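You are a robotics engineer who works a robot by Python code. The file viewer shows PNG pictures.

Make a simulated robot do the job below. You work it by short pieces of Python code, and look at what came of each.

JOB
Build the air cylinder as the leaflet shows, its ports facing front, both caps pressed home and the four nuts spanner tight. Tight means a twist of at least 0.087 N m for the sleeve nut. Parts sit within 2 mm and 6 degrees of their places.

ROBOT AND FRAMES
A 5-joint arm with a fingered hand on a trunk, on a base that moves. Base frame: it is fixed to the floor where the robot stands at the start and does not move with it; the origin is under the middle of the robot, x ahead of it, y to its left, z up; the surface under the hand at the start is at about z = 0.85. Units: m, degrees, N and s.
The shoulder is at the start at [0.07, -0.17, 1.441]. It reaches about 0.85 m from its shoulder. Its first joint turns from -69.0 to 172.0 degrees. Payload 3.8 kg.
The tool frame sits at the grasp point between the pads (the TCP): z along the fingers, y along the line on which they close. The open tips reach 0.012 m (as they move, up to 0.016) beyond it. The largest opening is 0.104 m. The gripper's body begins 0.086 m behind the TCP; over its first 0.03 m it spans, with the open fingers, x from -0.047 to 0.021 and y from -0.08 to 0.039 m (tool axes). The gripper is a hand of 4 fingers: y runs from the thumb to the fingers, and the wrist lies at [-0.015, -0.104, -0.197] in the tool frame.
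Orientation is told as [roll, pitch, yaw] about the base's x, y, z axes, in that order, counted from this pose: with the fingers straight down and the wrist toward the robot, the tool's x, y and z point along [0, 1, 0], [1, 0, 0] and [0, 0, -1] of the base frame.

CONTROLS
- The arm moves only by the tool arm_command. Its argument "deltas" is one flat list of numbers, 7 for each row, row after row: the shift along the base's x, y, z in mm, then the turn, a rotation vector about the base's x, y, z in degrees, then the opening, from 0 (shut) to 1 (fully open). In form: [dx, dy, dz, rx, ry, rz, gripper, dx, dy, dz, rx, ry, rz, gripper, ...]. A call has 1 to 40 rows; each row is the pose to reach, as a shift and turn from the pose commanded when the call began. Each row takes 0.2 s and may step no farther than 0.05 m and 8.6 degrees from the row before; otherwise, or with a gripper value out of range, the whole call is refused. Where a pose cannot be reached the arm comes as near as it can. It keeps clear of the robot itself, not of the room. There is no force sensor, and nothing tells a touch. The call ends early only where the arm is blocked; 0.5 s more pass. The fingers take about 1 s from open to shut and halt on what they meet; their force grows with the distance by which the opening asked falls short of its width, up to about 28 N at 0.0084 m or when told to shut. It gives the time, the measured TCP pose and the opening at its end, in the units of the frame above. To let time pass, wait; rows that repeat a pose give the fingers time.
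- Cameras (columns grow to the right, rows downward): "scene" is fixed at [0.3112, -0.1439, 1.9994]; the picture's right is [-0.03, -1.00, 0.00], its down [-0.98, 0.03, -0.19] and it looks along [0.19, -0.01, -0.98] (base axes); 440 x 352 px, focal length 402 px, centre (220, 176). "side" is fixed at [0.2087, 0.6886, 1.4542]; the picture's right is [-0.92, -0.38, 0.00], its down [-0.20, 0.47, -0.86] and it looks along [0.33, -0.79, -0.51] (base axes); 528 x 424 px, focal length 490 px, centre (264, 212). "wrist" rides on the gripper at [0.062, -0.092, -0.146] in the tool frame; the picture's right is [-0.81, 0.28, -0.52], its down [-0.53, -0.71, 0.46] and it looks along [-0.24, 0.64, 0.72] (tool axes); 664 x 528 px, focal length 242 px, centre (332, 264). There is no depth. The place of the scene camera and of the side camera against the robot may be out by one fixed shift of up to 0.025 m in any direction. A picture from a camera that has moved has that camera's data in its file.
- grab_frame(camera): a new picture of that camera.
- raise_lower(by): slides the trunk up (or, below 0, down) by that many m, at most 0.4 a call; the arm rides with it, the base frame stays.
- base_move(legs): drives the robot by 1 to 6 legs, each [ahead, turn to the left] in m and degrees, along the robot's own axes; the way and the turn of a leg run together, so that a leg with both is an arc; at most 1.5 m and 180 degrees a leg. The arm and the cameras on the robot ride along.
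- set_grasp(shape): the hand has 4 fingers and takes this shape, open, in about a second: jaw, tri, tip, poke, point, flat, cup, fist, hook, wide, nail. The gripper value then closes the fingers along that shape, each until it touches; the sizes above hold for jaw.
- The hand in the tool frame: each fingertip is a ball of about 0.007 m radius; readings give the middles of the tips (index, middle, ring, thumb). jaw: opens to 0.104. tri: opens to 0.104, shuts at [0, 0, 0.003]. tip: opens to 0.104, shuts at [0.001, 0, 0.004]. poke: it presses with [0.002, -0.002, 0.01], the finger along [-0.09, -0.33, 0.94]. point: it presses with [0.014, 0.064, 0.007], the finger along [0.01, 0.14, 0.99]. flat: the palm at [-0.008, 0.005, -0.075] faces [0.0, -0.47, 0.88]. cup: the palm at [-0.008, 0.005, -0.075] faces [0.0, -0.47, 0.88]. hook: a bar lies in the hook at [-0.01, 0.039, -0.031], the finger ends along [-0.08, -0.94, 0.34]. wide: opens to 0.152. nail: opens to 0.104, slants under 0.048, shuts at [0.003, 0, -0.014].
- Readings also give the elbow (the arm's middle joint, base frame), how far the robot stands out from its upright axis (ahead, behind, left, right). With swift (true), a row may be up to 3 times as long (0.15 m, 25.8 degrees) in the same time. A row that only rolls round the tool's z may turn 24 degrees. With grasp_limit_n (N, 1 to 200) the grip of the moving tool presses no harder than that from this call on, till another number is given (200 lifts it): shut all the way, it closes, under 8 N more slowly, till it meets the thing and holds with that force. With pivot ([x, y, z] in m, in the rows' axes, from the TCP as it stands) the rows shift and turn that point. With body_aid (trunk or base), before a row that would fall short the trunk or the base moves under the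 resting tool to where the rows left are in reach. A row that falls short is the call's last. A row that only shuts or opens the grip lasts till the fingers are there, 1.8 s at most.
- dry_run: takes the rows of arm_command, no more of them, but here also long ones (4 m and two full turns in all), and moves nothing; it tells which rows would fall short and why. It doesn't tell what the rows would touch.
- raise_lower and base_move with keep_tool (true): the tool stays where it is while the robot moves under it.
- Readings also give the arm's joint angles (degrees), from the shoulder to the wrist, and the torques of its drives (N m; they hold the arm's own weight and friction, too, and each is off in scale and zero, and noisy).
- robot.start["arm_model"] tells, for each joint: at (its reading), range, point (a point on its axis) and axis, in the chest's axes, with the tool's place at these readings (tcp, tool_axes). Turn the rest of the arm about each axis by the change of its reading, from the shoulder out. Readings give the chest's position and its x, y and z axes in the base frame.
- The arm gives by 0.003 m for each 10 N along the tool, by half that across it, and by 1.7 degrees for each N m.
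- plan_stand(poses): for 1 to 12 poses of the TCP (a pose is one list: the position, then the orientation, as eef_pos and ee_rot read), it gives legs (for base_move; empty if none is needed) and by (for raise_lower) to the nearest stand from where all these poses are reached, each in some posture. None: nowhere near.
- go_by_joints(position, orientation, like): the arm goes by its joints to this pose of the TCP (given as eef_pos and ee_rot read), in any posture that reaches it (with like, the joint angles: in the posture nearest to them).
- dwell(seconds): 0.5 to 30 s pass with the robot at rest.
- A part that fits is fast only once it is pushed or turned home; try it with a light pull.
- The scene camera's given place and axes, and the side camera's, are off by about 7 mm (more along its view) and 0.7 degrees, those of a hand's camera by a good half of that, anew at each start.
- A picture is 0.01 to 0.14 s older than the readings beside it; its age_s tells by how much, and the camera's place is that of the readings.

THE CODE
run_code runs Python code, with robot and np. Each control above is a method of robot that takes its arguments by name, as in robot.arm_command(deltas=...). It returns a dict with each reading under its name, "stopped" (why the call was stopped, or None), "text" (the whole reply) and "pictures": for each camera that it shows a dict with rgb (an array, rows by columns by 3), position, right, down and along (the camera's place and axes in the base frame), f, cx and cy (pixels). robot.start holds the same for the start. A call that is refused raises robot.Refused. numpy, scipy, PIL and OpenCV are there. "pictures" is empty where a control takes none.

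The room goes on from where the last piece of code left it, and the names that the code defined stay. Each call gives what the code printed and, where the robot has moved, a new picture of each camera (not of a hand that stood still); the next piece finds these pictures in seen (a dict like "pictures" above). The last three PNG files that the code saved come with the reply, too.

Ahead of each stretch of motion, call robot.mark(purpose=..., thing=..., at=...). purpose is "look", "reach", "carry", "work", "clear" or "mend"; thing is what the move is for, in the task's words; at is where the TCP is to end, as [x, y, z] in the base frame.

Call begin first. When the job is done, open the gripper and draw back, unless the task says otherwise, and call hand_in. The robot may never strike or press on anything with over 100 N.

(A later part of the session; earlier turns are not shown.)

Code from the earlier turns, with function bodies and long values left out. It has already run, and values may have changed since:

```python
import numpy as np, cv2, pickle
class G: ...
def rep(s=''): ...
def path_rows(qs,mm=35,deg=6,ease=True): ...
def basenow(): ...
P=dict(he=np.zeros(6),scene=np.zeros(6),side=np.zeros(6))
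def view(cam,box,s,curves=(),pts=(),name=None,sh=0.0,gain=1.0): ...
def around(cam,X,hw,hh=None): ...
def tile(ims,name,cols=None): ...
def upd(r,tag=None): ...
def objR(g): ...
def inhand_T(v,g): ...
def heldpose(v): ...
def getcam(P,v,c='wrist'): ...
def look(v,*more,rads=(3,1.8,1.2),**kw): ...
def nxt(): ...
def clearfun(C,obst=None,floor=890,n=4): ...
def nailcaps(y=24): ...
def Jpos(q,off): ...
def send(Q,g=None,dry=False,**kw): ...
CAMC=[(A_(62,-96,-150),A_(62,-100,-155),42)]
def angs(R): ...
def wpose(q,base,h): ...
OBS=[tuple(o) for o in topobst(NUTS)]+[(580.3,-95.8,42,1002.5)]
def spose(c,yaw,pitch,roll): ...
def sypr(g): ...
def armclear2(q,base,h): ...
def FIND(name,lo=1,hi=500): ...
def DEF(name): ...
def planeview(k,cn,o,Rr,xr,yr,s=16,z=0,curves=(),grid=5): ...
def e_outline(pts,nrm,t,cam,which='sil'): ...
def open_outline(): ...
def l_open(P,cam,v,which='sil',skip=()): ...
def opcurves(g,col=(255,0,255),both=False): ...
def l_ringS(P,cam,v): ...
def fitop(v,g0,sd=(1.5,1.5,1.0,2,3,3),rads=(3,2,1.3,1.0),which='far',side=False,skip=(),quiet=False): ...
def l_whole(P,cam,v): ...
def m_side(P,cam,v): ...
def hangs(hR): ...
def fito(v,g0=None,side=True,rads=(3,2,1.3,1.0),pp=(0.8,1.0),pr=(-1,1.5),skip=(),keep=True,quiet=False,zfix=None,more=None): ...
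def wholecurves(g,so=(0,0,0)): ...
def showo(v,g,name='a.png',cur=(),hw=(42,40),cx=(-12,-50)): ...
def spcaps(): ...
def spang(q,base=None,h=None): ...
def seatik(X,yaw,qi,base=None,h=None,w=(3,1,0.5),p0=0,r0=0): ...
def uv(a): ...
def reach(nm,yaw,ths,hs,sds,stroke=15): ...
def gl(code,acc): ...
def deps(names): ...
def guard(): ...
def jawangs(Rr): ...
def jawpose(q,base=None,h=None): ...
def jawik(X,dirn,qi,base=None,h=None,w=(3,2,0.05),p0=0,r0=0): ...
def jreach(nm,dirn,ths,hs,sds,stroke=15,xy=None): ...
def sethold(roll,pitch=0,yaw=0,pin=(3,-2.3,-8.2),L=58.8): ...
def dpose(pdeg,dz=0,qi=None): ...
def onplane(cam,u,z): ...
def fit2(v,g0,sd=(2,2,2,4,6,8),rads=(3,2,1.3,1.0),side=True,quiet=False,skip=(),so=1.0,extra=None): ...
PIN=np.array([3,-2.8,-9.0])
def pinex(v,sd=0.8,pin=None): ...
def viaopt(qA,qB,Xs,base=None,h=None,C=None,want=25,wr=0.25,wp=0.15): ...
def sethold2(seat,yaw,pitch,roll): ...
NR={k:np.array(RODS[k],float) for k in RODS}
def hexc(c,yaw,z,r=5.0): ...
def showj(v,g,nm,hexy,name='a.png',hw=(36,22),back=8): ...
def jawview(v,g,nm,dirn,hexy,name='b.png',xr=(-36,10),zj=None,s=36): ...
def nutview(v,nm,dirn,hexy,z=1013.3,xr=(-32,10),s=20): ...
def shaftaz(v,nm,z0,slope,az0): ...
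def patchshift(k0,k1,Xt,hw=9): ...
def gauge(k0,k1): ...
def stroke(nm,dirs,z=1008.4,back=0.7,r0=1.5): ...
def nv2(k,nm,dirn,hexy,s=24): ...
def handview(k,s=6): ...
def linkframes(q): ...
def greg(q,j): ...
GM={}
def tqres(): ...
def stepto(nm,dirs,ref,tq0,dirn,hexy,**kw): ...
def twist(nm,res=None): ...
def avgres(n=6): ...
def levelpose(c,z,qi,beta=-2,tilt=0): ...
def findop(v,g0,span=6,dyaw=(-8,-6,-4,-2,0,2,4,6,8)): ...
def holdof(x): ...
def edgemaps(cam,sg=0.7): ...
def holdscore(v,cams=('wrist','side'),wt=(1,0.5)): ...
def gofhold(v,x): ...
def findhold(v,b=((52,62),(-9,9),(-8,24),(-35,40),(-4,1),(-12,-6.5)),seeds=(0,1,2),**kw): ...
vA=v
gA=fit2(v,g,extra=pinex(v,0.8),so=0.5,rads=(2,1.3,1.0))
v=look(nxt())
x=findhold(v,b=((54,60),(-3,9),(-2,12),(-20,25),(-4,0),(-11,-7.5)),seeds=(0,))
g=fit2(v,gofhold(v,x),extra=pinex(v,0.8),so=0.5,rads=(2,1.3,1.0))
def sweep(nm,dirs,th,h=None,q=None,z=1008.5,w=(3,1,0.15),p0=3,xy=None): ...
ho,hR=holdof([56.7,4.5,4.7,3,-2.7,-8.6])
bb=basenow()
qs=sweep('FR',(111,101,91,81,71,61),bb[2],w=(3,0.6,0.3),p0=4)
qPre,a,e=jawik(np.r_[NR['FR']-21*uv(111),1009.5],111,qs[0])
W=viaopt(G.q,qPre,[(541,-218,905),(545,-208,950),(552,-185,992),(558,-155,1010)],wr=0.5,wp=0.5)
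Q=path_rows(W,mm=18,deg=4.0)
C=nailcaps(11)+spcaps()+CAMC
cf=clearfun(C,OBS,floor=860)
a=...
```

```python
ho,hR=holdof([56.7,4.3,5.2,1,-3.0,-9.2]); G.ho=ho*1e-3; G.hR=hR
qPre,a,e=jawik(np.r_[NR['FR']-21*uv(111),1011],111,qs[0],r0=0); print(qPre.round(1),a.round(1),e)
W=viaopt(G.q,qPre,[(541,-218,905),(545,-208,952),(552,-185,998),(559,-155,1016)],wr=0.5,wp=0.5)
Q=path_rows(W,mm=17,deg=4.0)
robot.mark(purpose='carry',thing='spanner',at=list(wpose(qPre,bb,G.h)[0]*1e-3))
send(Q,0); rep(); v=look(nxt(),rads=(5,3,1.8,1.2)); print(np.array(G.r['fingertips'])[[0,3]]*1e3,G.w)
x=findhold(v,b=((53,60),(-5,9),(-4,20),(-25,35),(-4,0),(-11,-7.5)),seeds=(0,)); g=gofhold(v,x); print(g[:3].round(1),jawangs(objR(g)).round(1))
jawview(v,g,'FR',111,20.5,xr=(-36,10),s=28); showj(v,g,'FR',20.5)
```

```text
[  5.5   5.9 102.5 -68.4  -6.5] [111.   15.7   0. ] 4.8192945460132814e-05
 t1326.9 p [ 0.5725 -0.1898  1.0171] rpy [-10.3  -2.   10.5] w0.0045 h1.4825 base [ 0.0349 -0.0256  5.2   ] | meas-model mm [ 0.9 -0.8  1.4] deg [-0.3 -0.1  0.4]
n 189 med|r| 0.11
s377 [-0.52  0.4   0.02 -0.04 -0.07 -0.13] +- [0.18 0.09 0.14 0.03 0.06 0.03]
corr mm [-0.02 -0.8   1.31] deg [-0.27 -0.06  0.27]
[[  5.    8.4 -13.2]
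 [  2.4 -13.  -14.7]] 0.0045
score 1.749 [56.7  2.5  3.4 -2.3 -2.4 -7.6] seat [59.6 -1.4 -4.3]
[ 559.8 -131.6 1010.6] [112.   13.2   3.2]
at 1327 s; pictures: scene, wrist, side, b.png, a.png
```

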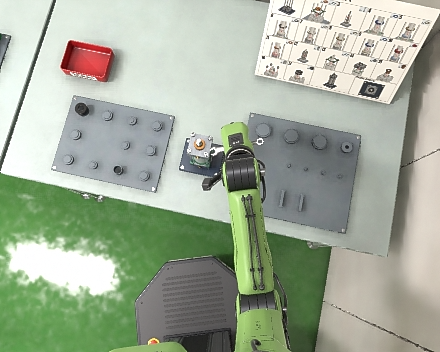

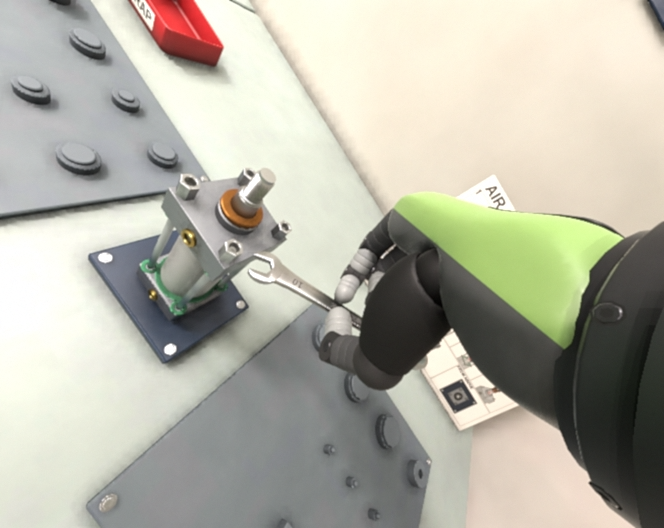

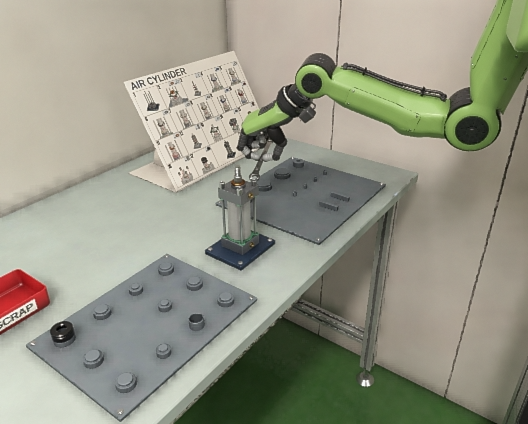

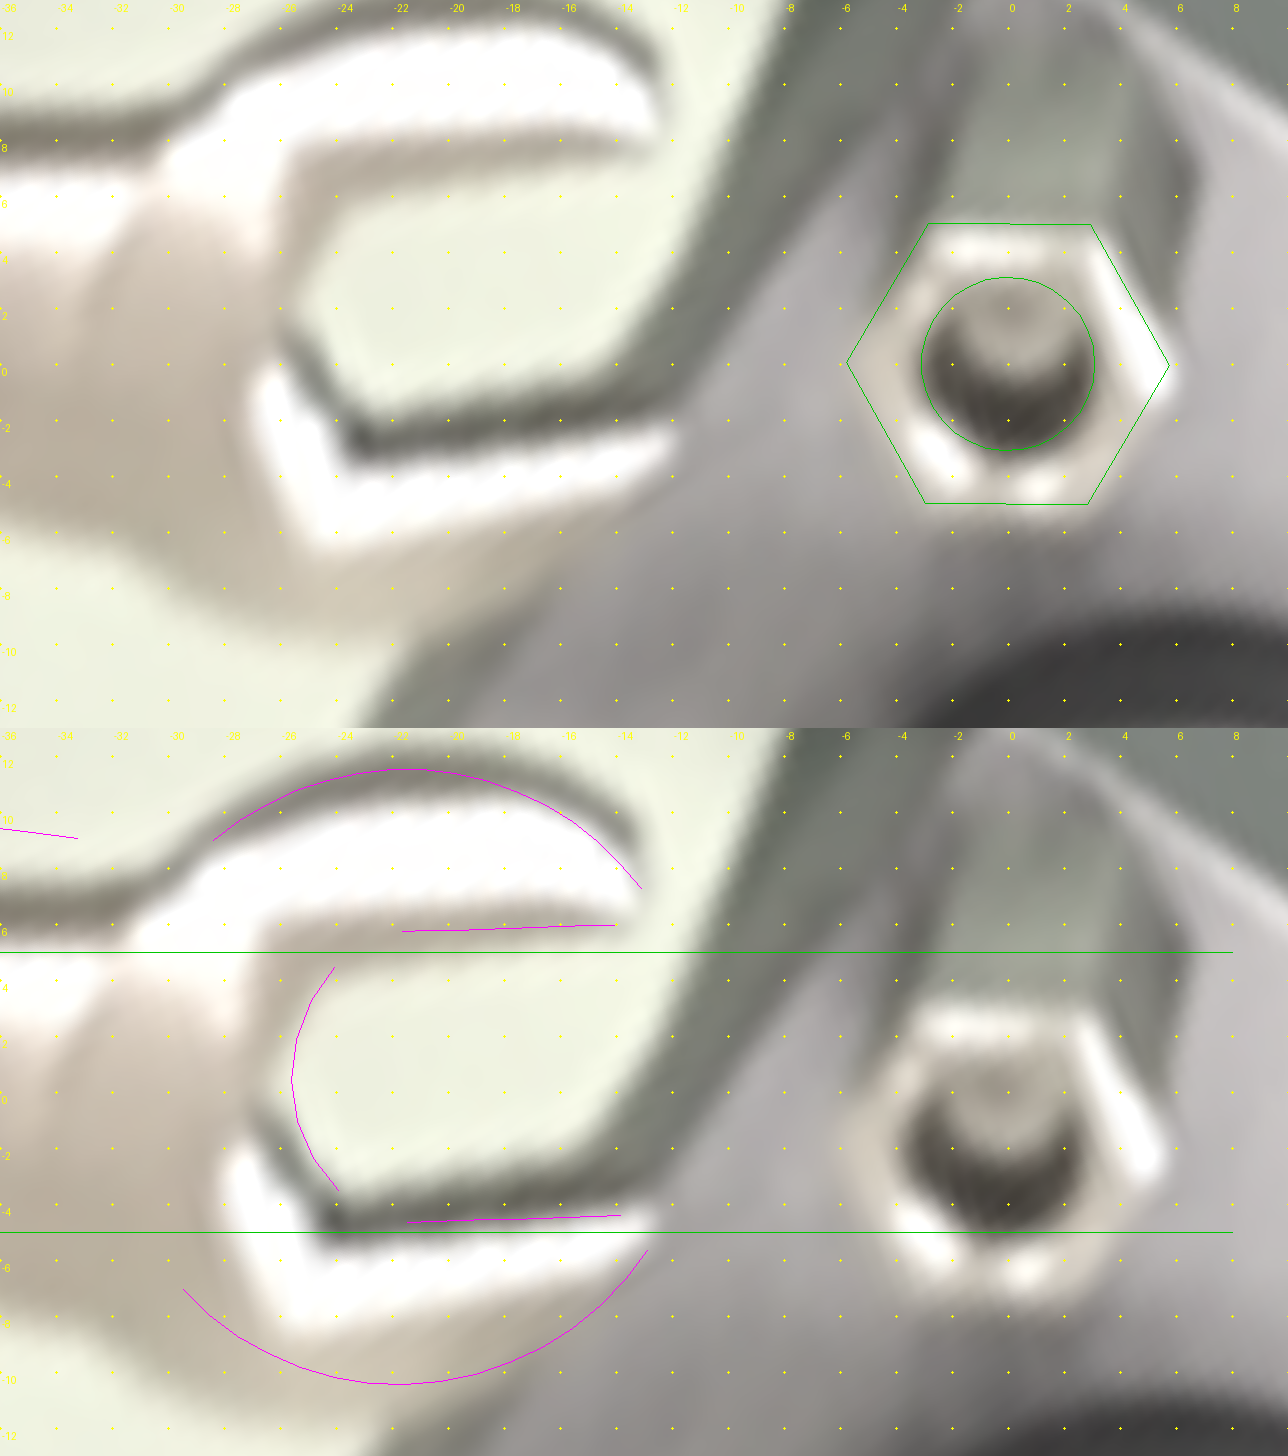

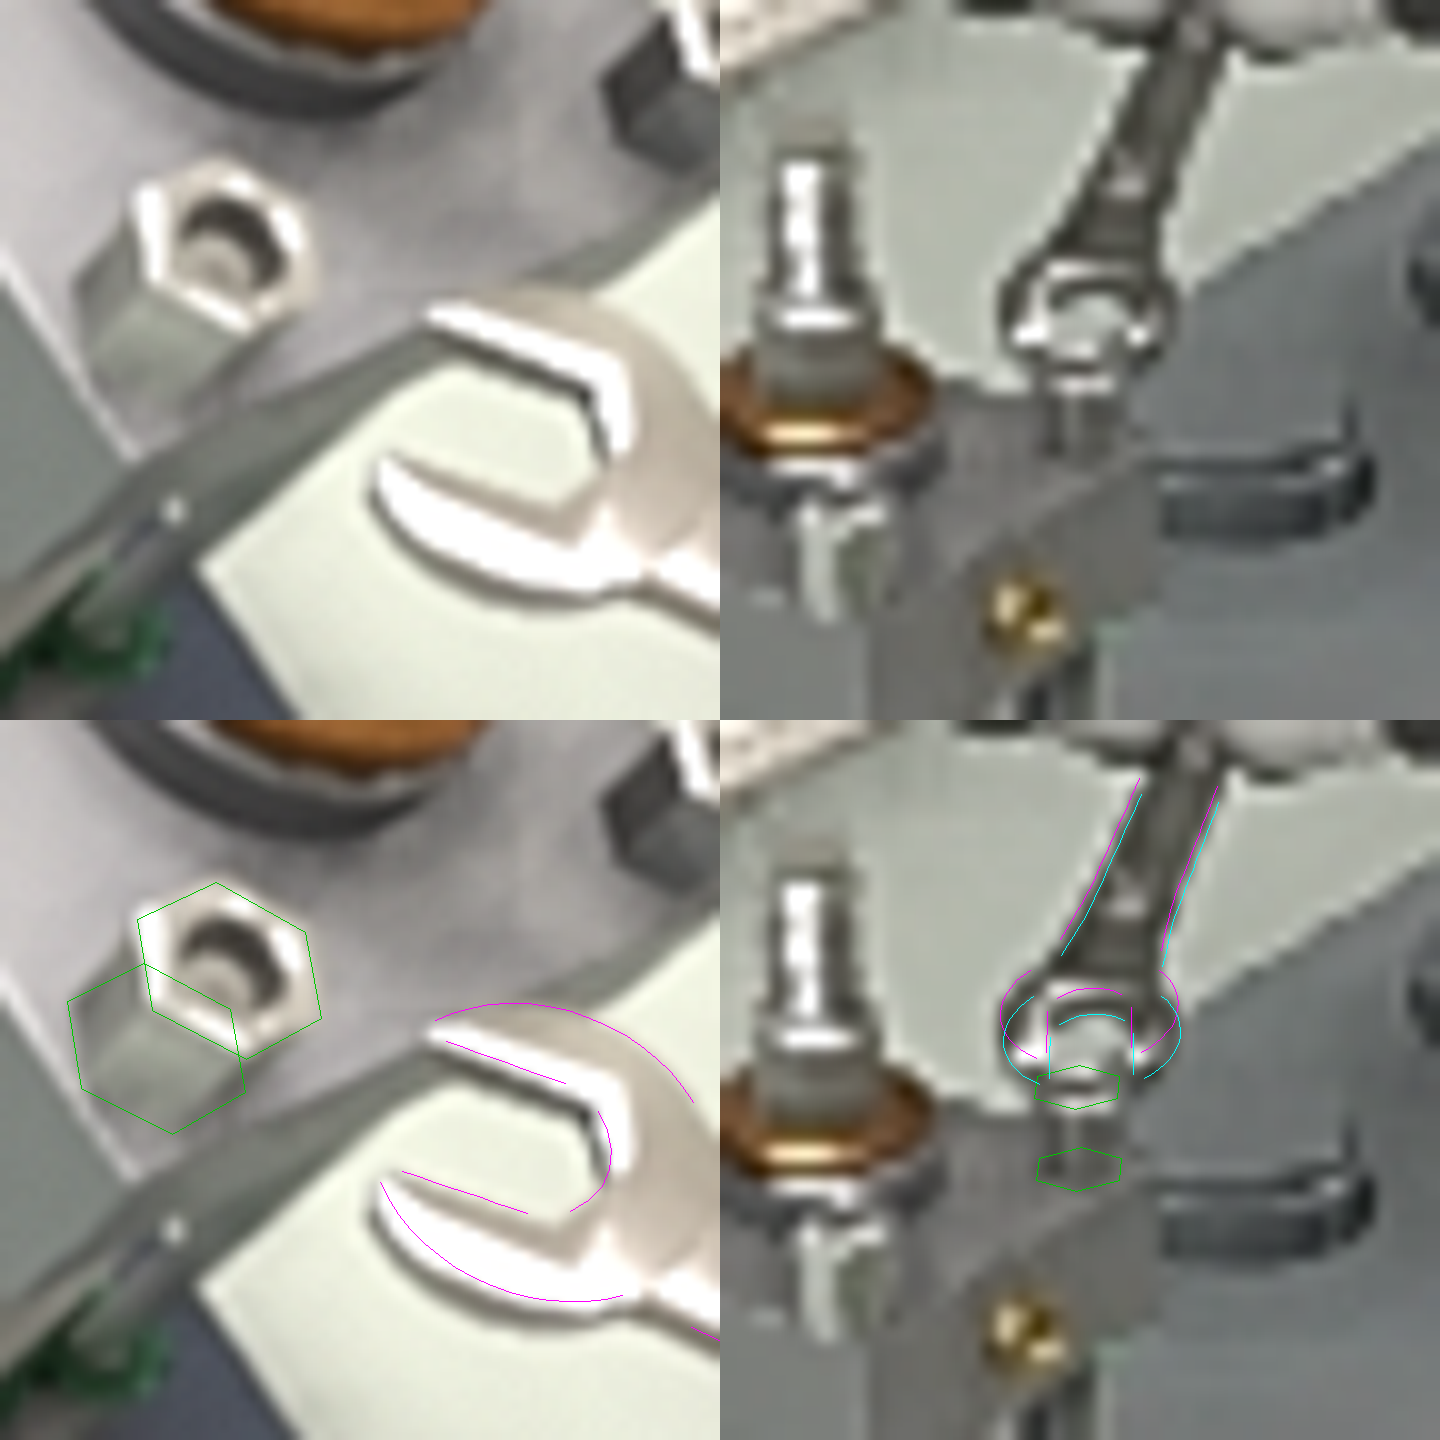

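```python
g2=fit2(v,g,sd=(1,1,1,2,2,2),rads=(1.5,1.0),so=0.3,extra=pinex(v,0.8))
y_,p_,r_=sypr(g); g3=spose(0.5*(g[:3]+g2[:3]),y_,p_,r_); G.ho,G.hR=inhand_T(v,g3); print(jawpose(G.q))
def slide(nm,dirn,backs,zs,r0=0,p0=None):
    Q=[];q=G.q; zs=np.broadcast_to(zs,len(backs)); p0=jawpose(G.q)[1][1] if p0 is None else p0
    for b_,z in zip(backs,zs):
        q,a,e=jawik(np.r_[NR[nm]-b_*uv(dirn),z],dirn,q,r0=r0,p0=p0); Q.append(q); assert e<0.3
    print('end',a.round(1),q.round(1)); return np.array(Q)
Q=slide('FR',111,(19.5,16.5,13.5,11,9,7.8),(1010.3,1009.5,1008.9,1008.6,1008.6,1008.6),r0=0)
robot.mark(purpose='work',thing='front right nut',at=list(wpose(Q[-1],basenow(),G.h)[0]*1e-3))
send(Q,0); v=look(nxt()); print(np.array(G.r['fingertips'])[[0,3]]*1e3,G.w,tqres().round(2))
g=heldpose(v); print(g[:3].round(1),jawangs(objR(g)).round(1)); showj(v,g,'FR',20.5,hw=(28,18))
```

```text
n 161 med|r| 0.21
seat [ 559.75 -131.69 1010.7 ] ypr [97.4 13.9 -0.6] jaw [112.1  13.6   3. ] +- [0.29 0.12 0.39 0.47 0.68 0.69] so [ 0.  -0.   0.1]
  in hand [59.45 -1.39 -4.4 ] ypr [ 2.4  3.7 -1.9] pinch [ 2.1 -2.4 -8.1]
(array([ 559.7524, -131.6213, 1010.6526]), array([112.0032,  13.1853,   3.2358]))
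end [111.   11.6  -0. ] [  3.1   4.8 103.6 -64.5  -4.4]
n 205 med|r| 0.11
s378 [-0.01 -0.8   0.24 -0.1  -0.02 -0.04] +- [0.18 0.08 0.14 0.02 0.06 0.03]
corr mm [ 0.25 -0.88  1.9 ] deg [-0.46 -0.3   0.49]
[[  5.    8.4 -13.2]
 [  2.4 -13.  -14.7]] 0.0045 [-0.08 -0.34  0.1   0.09 -0.03]
[ 555.9 -119.5 1009. ] [111.2  11.8  -0.2]
at 1328 s; pictures: scene, wrist, side, a.png
```

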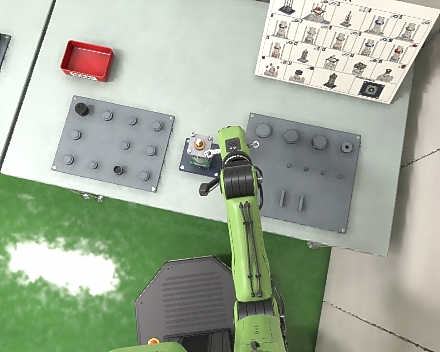

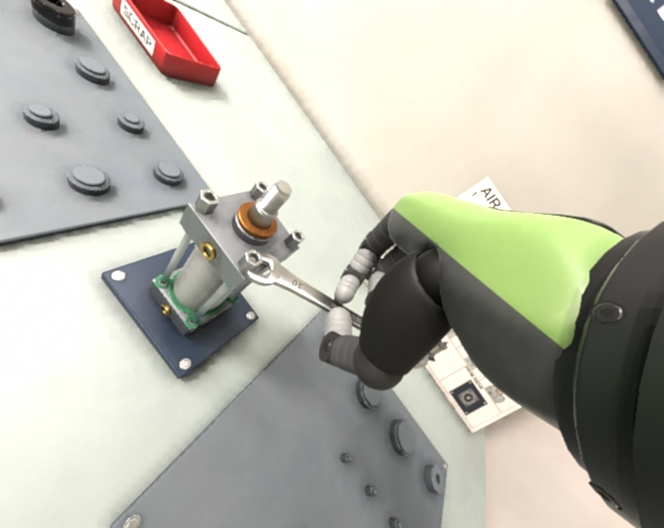

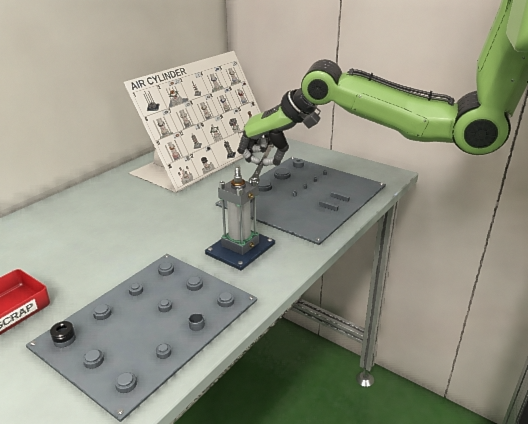

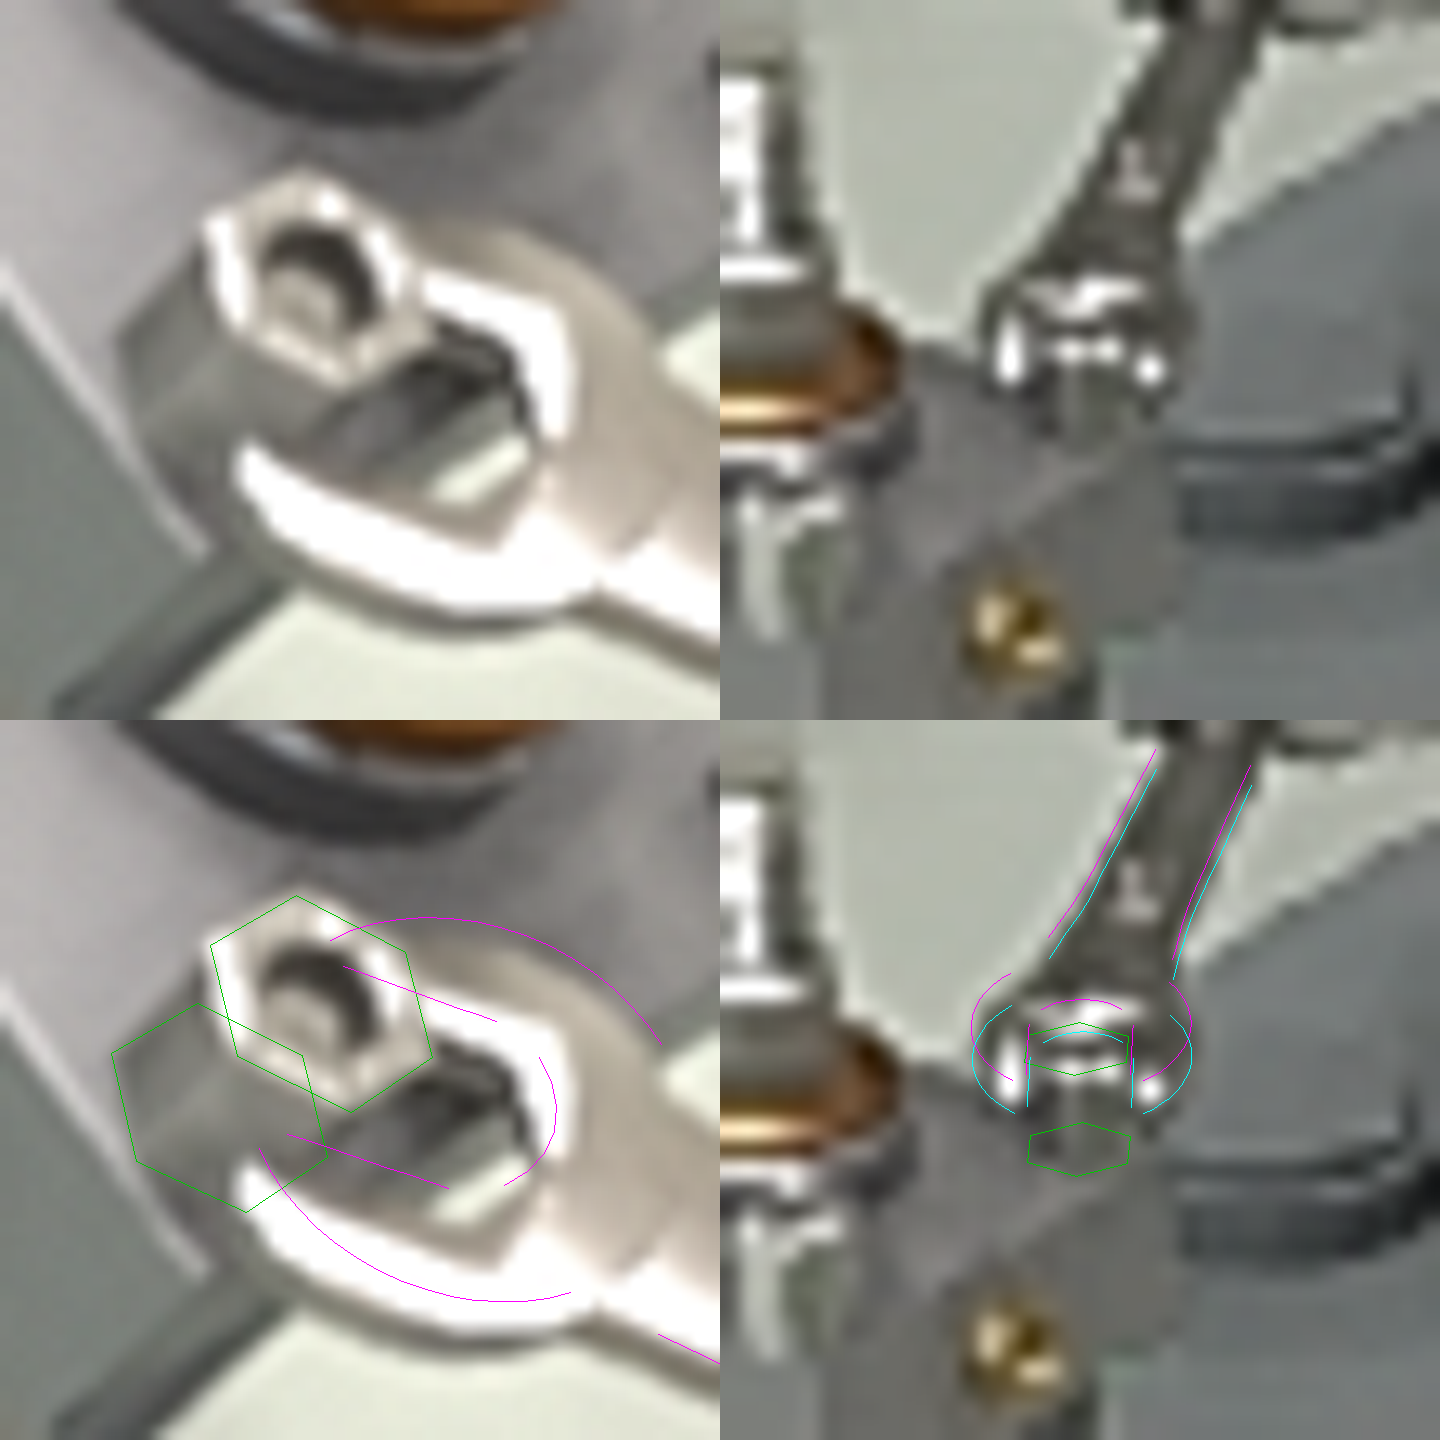

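```python
Q=slide('FR',111,(6,4,2.5,1.5),1008.8,r0=0); send(Q,0); v=look(nxt()); va=v; L0=avgres(2); print(L0.round(2),G.w)
def strk(nm,dirs,z=1008.8,back=1.5,r0=0,w=(3,1,0.15),p0=None):
    Q=[];q=G.q; p0=jawpose(G.q)[1][1] if p0 is None else p0; r0=np.broadcast_to(r0,len(dirs))
    for d,r in zip(dirs,r0):
        q,a,e=jawik(np.r_[NR[nm]-back*uv(d),z],d,q,r0=r,w=w,p0=p0); Q.append(q); assert e<0.3
    print('end',a.round(1),q.round(1),'hand',angs(wpose(q,basenow(),G.h)[1]).round()); return np.array(Q)
def report(nm,ref,dirn,hexy,n=2):
    v=look(nxt()); L=avgres(n); print(L.round(2),twist(nm,L.mean(0)),'w',G.w,np.array(G.r['fingertips'])[[0,3]].ravel()*1e3,gauge(ref,v)); g=heldpose(v); a=jawangs(objR(g)); print('held',g[:3].round(1),a.round(1))
    c=getcam(P,v,'side'); tile([handview(ref),handview(v),nv2(v,nm,dirn,hexy),view(c,around(c,np.r_[NR[nm]-20*uv(a[0]-15),1010]*1e-3,30),12,sh=0.5,gain=1.2)],'b.png',cols=2); return v,L
send(strk('FR',(109.5,107,104.5,102,100,99)),0); v,L=report('FR',va,111,20.5)
```

```text
end [111.   10.9  -0. ] [  3.    4.1 103.8 -65.   -4.1]
n 206 med|r| 0.13
s379 [-0.25 -0.16 -0.11 -0.03 -0.02 -0.07] +- [0.18 0.08 0.13 0.02 0.06 0.03]
corr mm [-0.12 -0.93  2.03] deg [-0.49 -0.33  0.48]
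[[ 1.01 -0.56  0.19  0.09  0.02]
 [ 0.35 -0.34 -0.05  0.1  -0.  ]] 0.0045
end [99.   1.6  0. ] [  1.6   5.1 104.  -66.4  11.5] hand [-3.  3.  2.]
n 202 med|r| 0.13
s380 [-0.1  -0.79 -0.49 -0.08 -0.07 -0.11] +- [0.18 0.08 0.12 0.02 0.06 0.03]
corr mm [ 0.22 -0.4   1.43] deg [-0.35  0.03  0.4 ]
[[-0.54  0.44 -0.05 -0.25 -0.06]
 [-0.55  0.36 -0.18 -0.19 -0.03]] twist 0.063 +- 0.033 push -0.8 w 0.0045 [  5.    8.4 -13.2   2.4 -13.  -14.7] index dy -1.49 thumb dy -0.11 mm
held [ 553.7 -113.1 1008.3] [98.9  1.4  0.3]
at 1333 s; pictures: scene, wrist, side, b.png
```

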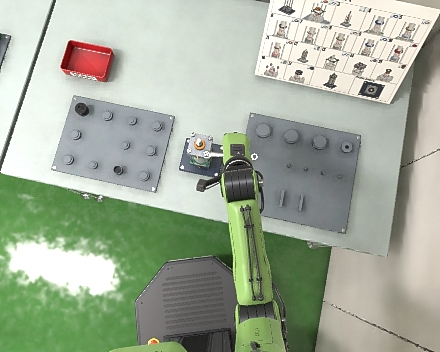

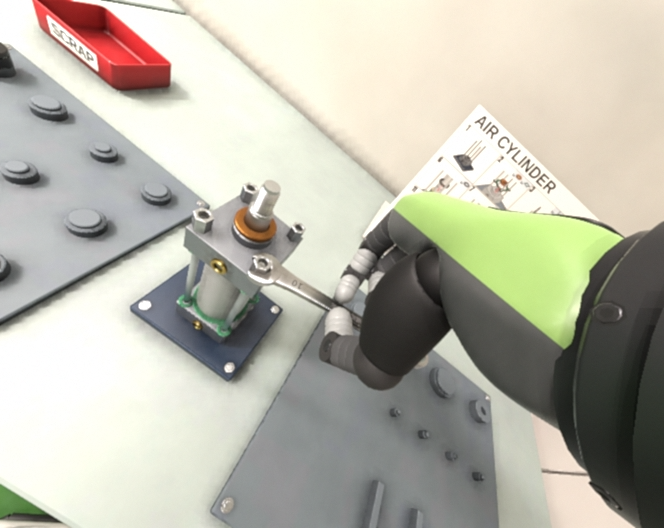

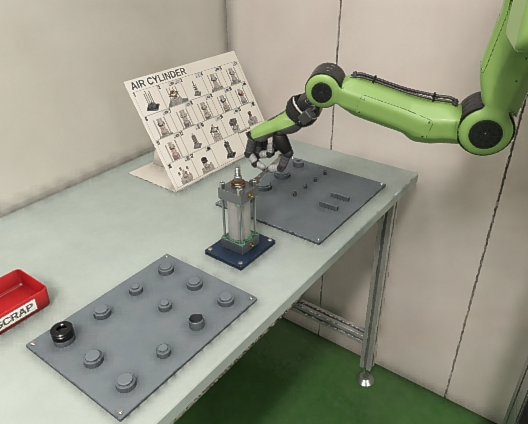

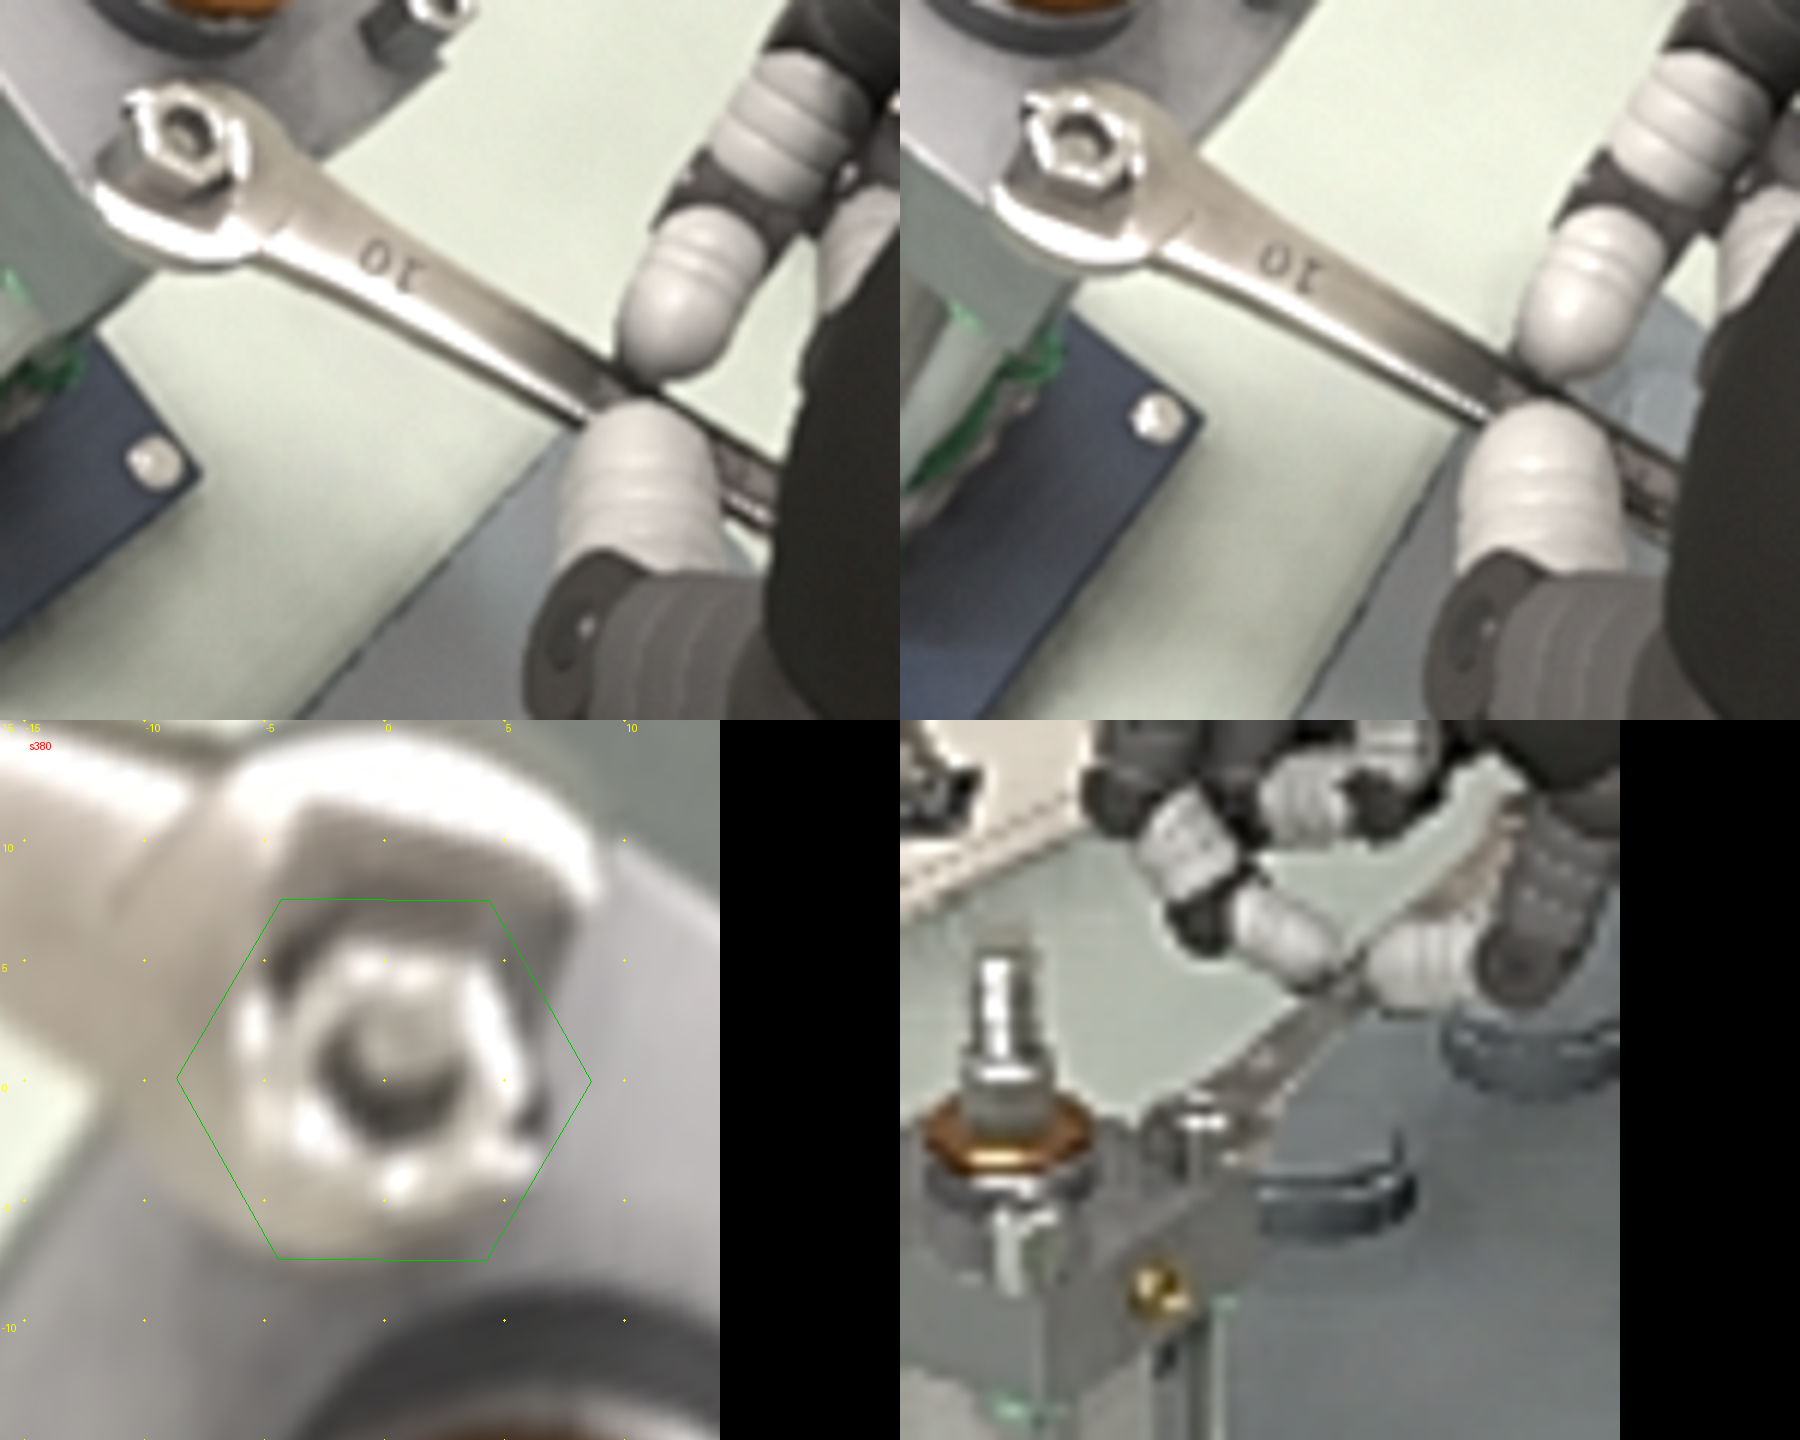

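```python
print([round(GM[j][-1],3) for j in range(5)])
send(strk('FR',(97.5,95,92,89,86.5,85),z=1009.0,r0=np.linspace(0.5,3,6)),0); v,L=report('FR',va,111,20.5,n=3)
```

```text
[np.float64(0.003), np.float64(0.052), np.float64(0.017), np.float64(-0.005), np.float64(-0.005)]
end [85.  -8.7  3.1] [ -0.2   5.6 104.7 -68.9  29.2] hand [-18.  -2.  11.]
n 207 med|r| 0.12
s381 [ 0.58  0.37 -0.35 -0.15 -0.07 -0.01] +- [0.16 0.09 0.12 0.03 0.05 0.03]
corr mm [ 1.02 -0.95  1.26] deg [-0.44 -0.4   0.46]
[[-2.15  0.82 -0.99 -0.48 -0.11]
 [-1.96  0.71 -0.92 -0.47 -0.12]
 [-1.96  0.75 -0.82 -0.45 -0.11]] twist 0.103 +- 0.039 push -2.1 w 0.0046 [  3.3   7.7 -14.1   3.4 -13.  -13.9] index dy -3.10 thumb dy -0.27 mm
held [ 553.5 -114.1 1008.9] [85.1 -8.6  2.6]
at 1336 s; pictures: scene, wrist, side, b.png
```

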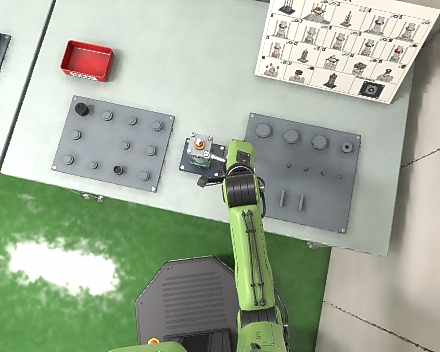

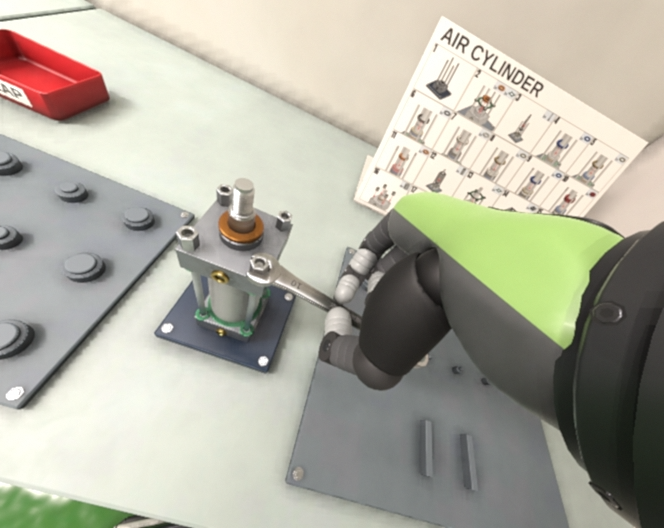

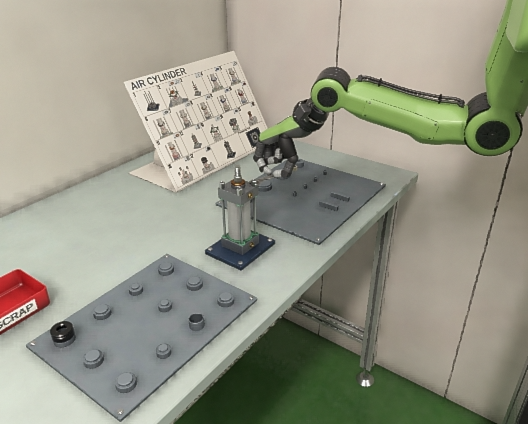

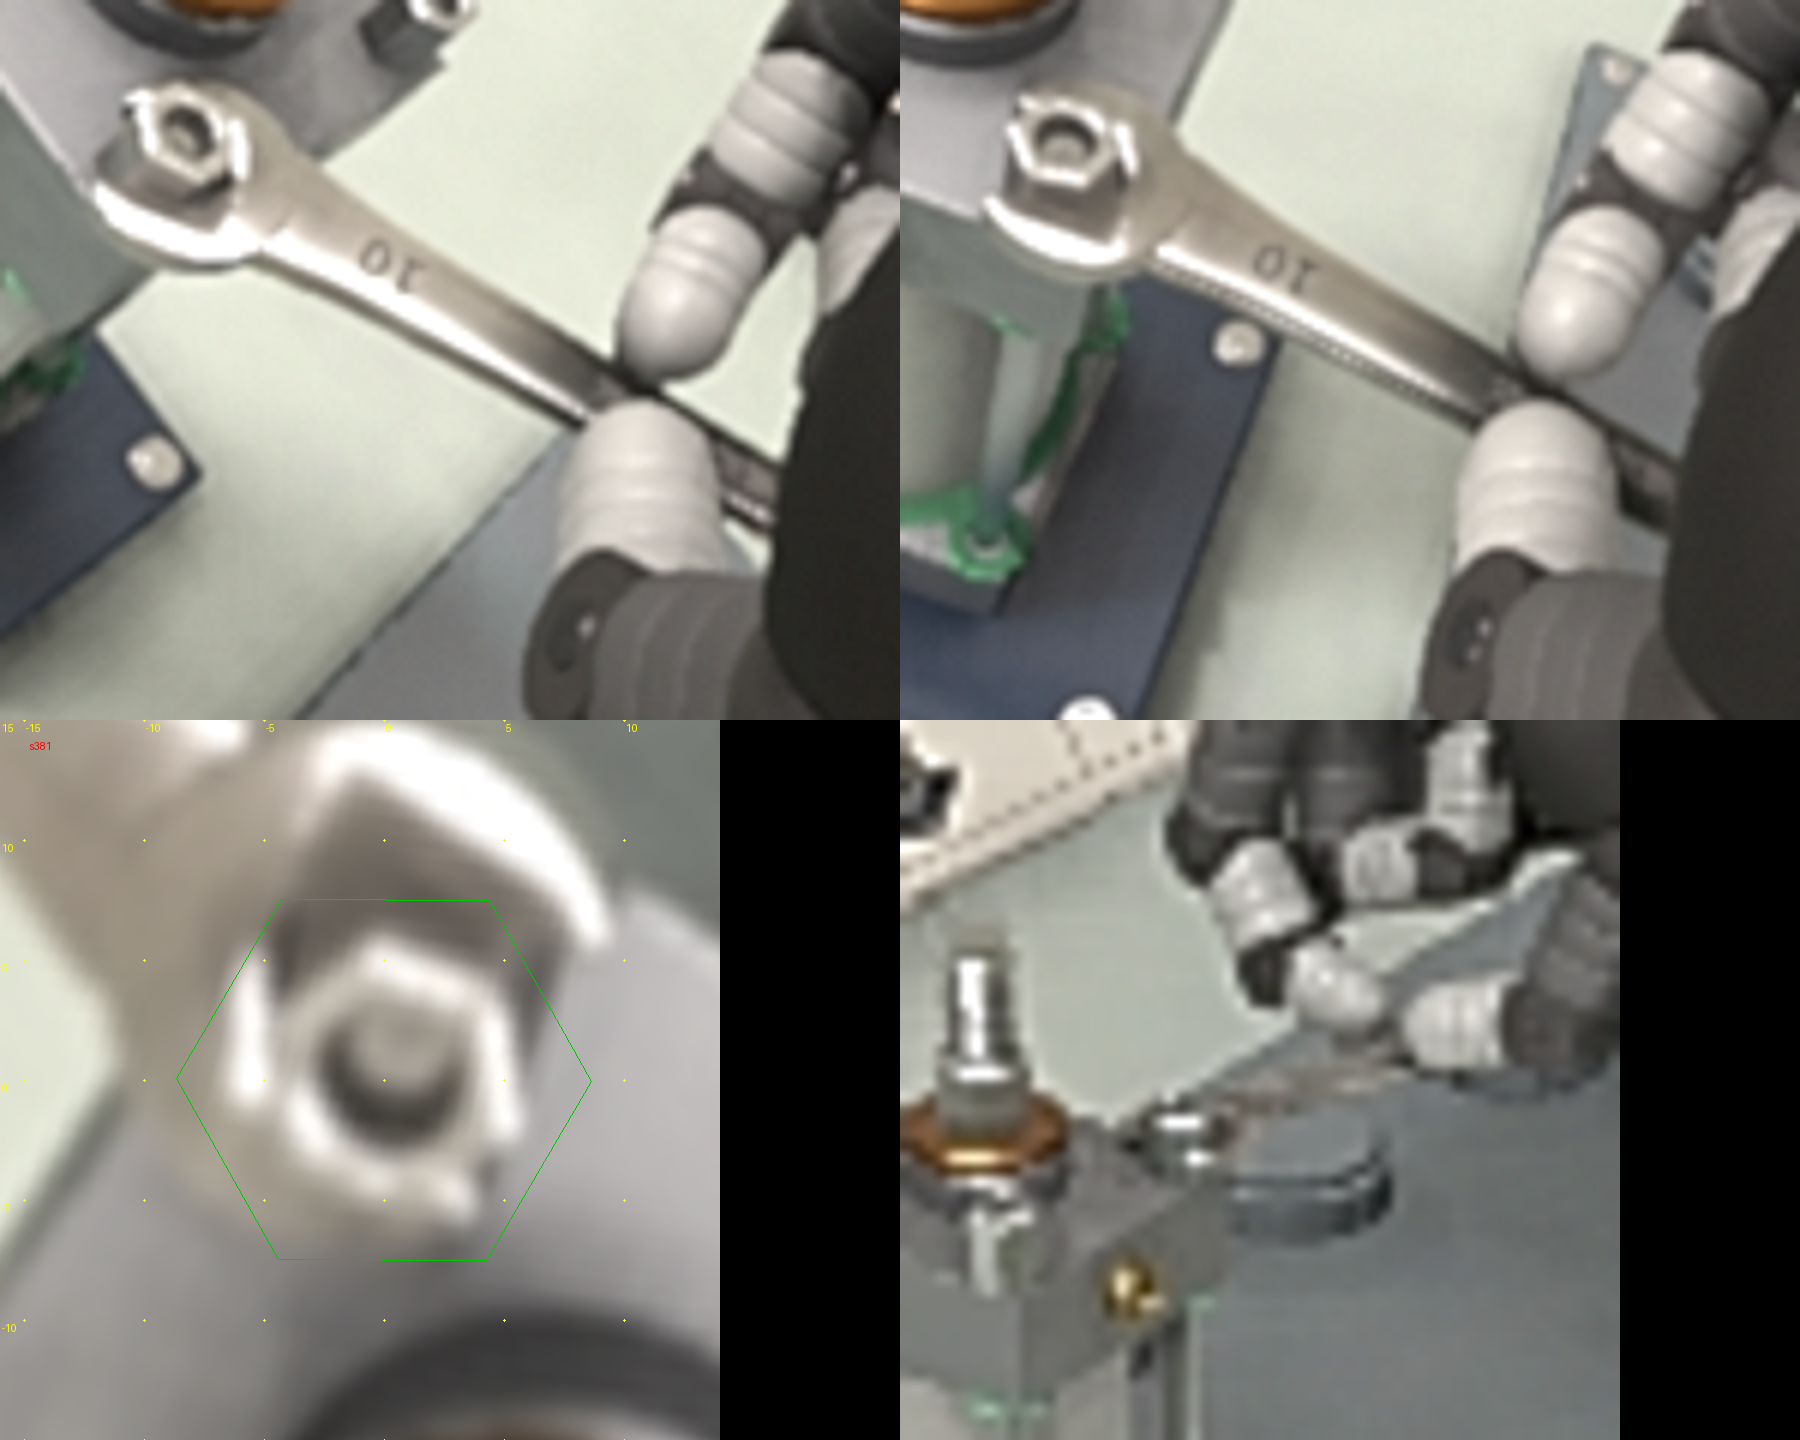

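```python
DEF('Jpos')
def force3(nm,res,q=None,sd=(0.35,0.3,0.2,0.035,0.025),pr=(0.01,0.02,0.02)):
    q=G.q if q is None else q; p,R=wpose(q,basenow(),G.h); r=(p+R@PIN)[:2]-NR[nm]; L=np.linalg.norm(r); B=np.array([[r[1],-r[0],0],[-r[0],-r[1],0],[0,0,L]]).T/L; sd=np.array(sd)
    J=Jpos(q,PIN*1e-3)@B; A=np.r_[J/sd[:,None],np.diag(pr)]; f=np.linalg.lstsq(A,np.r_[res/sd,0,0,0],rcond=None)[0]; s=np.sqrt(np.diag(np.linalg.inv(A.T@A)))
    return 'twist %.3f +- %.3f | F tang %.1f in %.1f up %.1f (+-%s) left over %s'%(f[0]*L*1e-3,s[0]*L*1e-3,*f,s.round(1),(res-J@f).round(2))
base0=np.array([0.43,-0.41,0.08,0.093,0.0])
print(force3('FR',L.mean(0)-base0)); print(force3('FR',L.mean(0)))
print(force3('FR',np.array([-0.545,0.4,-0.115,-0.22,-0.045])-base0,q=np.array([1.6,5.1,104,-66.4,11.5])))
print(Jpos(G.q,PIN*1e-3).round(3))
# free-air residuals of the last stops
for r in G.log[-16:]:
    q=np.array(r['q']); print(q.round(),np.array([np.array(r['tq'])[j]-np.r_[greg(q,j),0]@GM[j] for j in range(5)]).round(2))
```

```text
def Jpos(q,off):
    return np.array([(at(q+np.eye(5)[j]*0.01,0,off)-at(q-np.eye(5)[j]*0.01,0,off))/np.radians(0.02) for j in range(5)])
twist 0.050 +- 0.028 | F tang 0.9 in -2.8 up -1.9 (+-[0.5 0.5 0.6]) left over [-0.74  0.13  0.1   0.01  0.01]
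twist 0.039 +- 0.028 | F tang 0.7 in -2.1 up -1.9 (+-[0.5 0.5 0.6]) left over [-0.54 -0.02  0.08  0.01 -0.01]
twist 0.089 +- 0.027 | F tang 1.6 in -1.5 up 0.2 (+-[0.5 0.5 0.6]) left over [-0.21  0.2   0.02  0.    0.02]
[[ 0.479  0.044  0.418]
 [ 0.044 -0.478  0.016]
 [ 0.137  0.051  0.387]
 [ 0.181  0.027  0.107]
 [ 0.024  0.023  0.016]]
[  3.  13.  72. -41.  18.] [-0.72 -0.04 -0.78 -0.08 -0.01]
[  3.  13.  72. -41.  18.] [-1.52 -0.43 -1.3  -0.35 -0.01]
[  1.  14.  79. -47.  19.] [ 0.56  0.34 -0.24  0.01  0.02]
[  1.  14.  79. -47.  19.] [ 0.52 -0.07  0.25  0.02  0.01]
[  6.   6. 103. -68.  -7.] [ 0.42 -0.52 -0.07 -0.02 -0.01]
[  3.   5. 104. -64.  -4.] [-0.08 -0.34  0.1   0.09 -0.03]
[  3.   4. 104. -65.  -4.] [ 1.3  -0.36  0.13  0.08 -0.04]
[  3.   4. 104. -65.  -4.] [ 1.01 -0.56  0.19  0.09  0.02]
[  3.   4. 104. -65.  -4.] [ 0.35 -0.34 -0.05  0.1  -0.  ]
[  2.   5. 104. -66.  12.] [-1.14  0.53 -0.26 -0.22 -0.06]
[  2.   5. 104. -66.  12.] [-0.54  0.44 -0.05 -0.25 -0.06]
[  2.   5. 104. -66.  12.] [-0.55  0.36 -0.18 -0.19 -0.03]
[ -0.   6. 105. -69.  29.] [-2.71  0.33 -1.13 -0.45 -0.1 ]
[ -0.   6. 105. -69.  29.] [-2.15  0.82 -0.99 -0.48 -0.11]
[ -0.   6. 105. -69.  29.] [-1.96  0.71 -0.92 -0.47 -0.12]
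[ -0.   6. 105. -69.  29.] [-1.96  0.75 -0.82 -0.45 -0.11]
at 1336 s; pictures: none, as the robot has not moved
```

```python
send(strk('FR',(83.5,81,78.5,76.5,75),z=1009.6,back=1.2,r0=np.linspace(3.3,4.5,5)),0); v,L=report('FR',va,111,20.5,n=3); print(force3('FR',L.mean(0),sd=(0.7,0.5,0.3,0.04,0.03)))
```

```text
end [ 75.  -16.4   4.6] [ -2.6   5.3 105.6 -68.2  42.4] hand [-28.  -6.  18.]
n 198 med|r| 0.19
s382 [-0.48 -0.6  -0.3  -0.1  -0.15  0.04] +- [0.16 0.1  0.23 0.04 0.06 0.02]
corr mm [ 0.82 -2.18  1.1 ] deg [-0.37 -0.42  0.49]
[[-1.51 -0.91 -0.59 -0.33 -0.  ]
 [-1.37 -0.67 -0.5  -0.34 -0.07]
 [-1.29 -1.13 -0.54 -0.29 -0.12]] twist 0.146 +- 0.047 push 0.3 w 0.0049 [  3.3   7.7 -14.1   3.4 -13.  -13.9] index dy -3.33 thumb dy -0.34 mm
held [ 552.5 -114.5 1009.5] [ 75.1 -16.4   4.6]
twist 0.107 +- 0.046 | F tang 1.9 in 0.6 up -1.2 (+-[0.8 0.9 1. ]) left over [-0.32 -0.19  0.03  0.01 -0.03]
at 1339 s; pictures: scene, wrist, side, b.png
```

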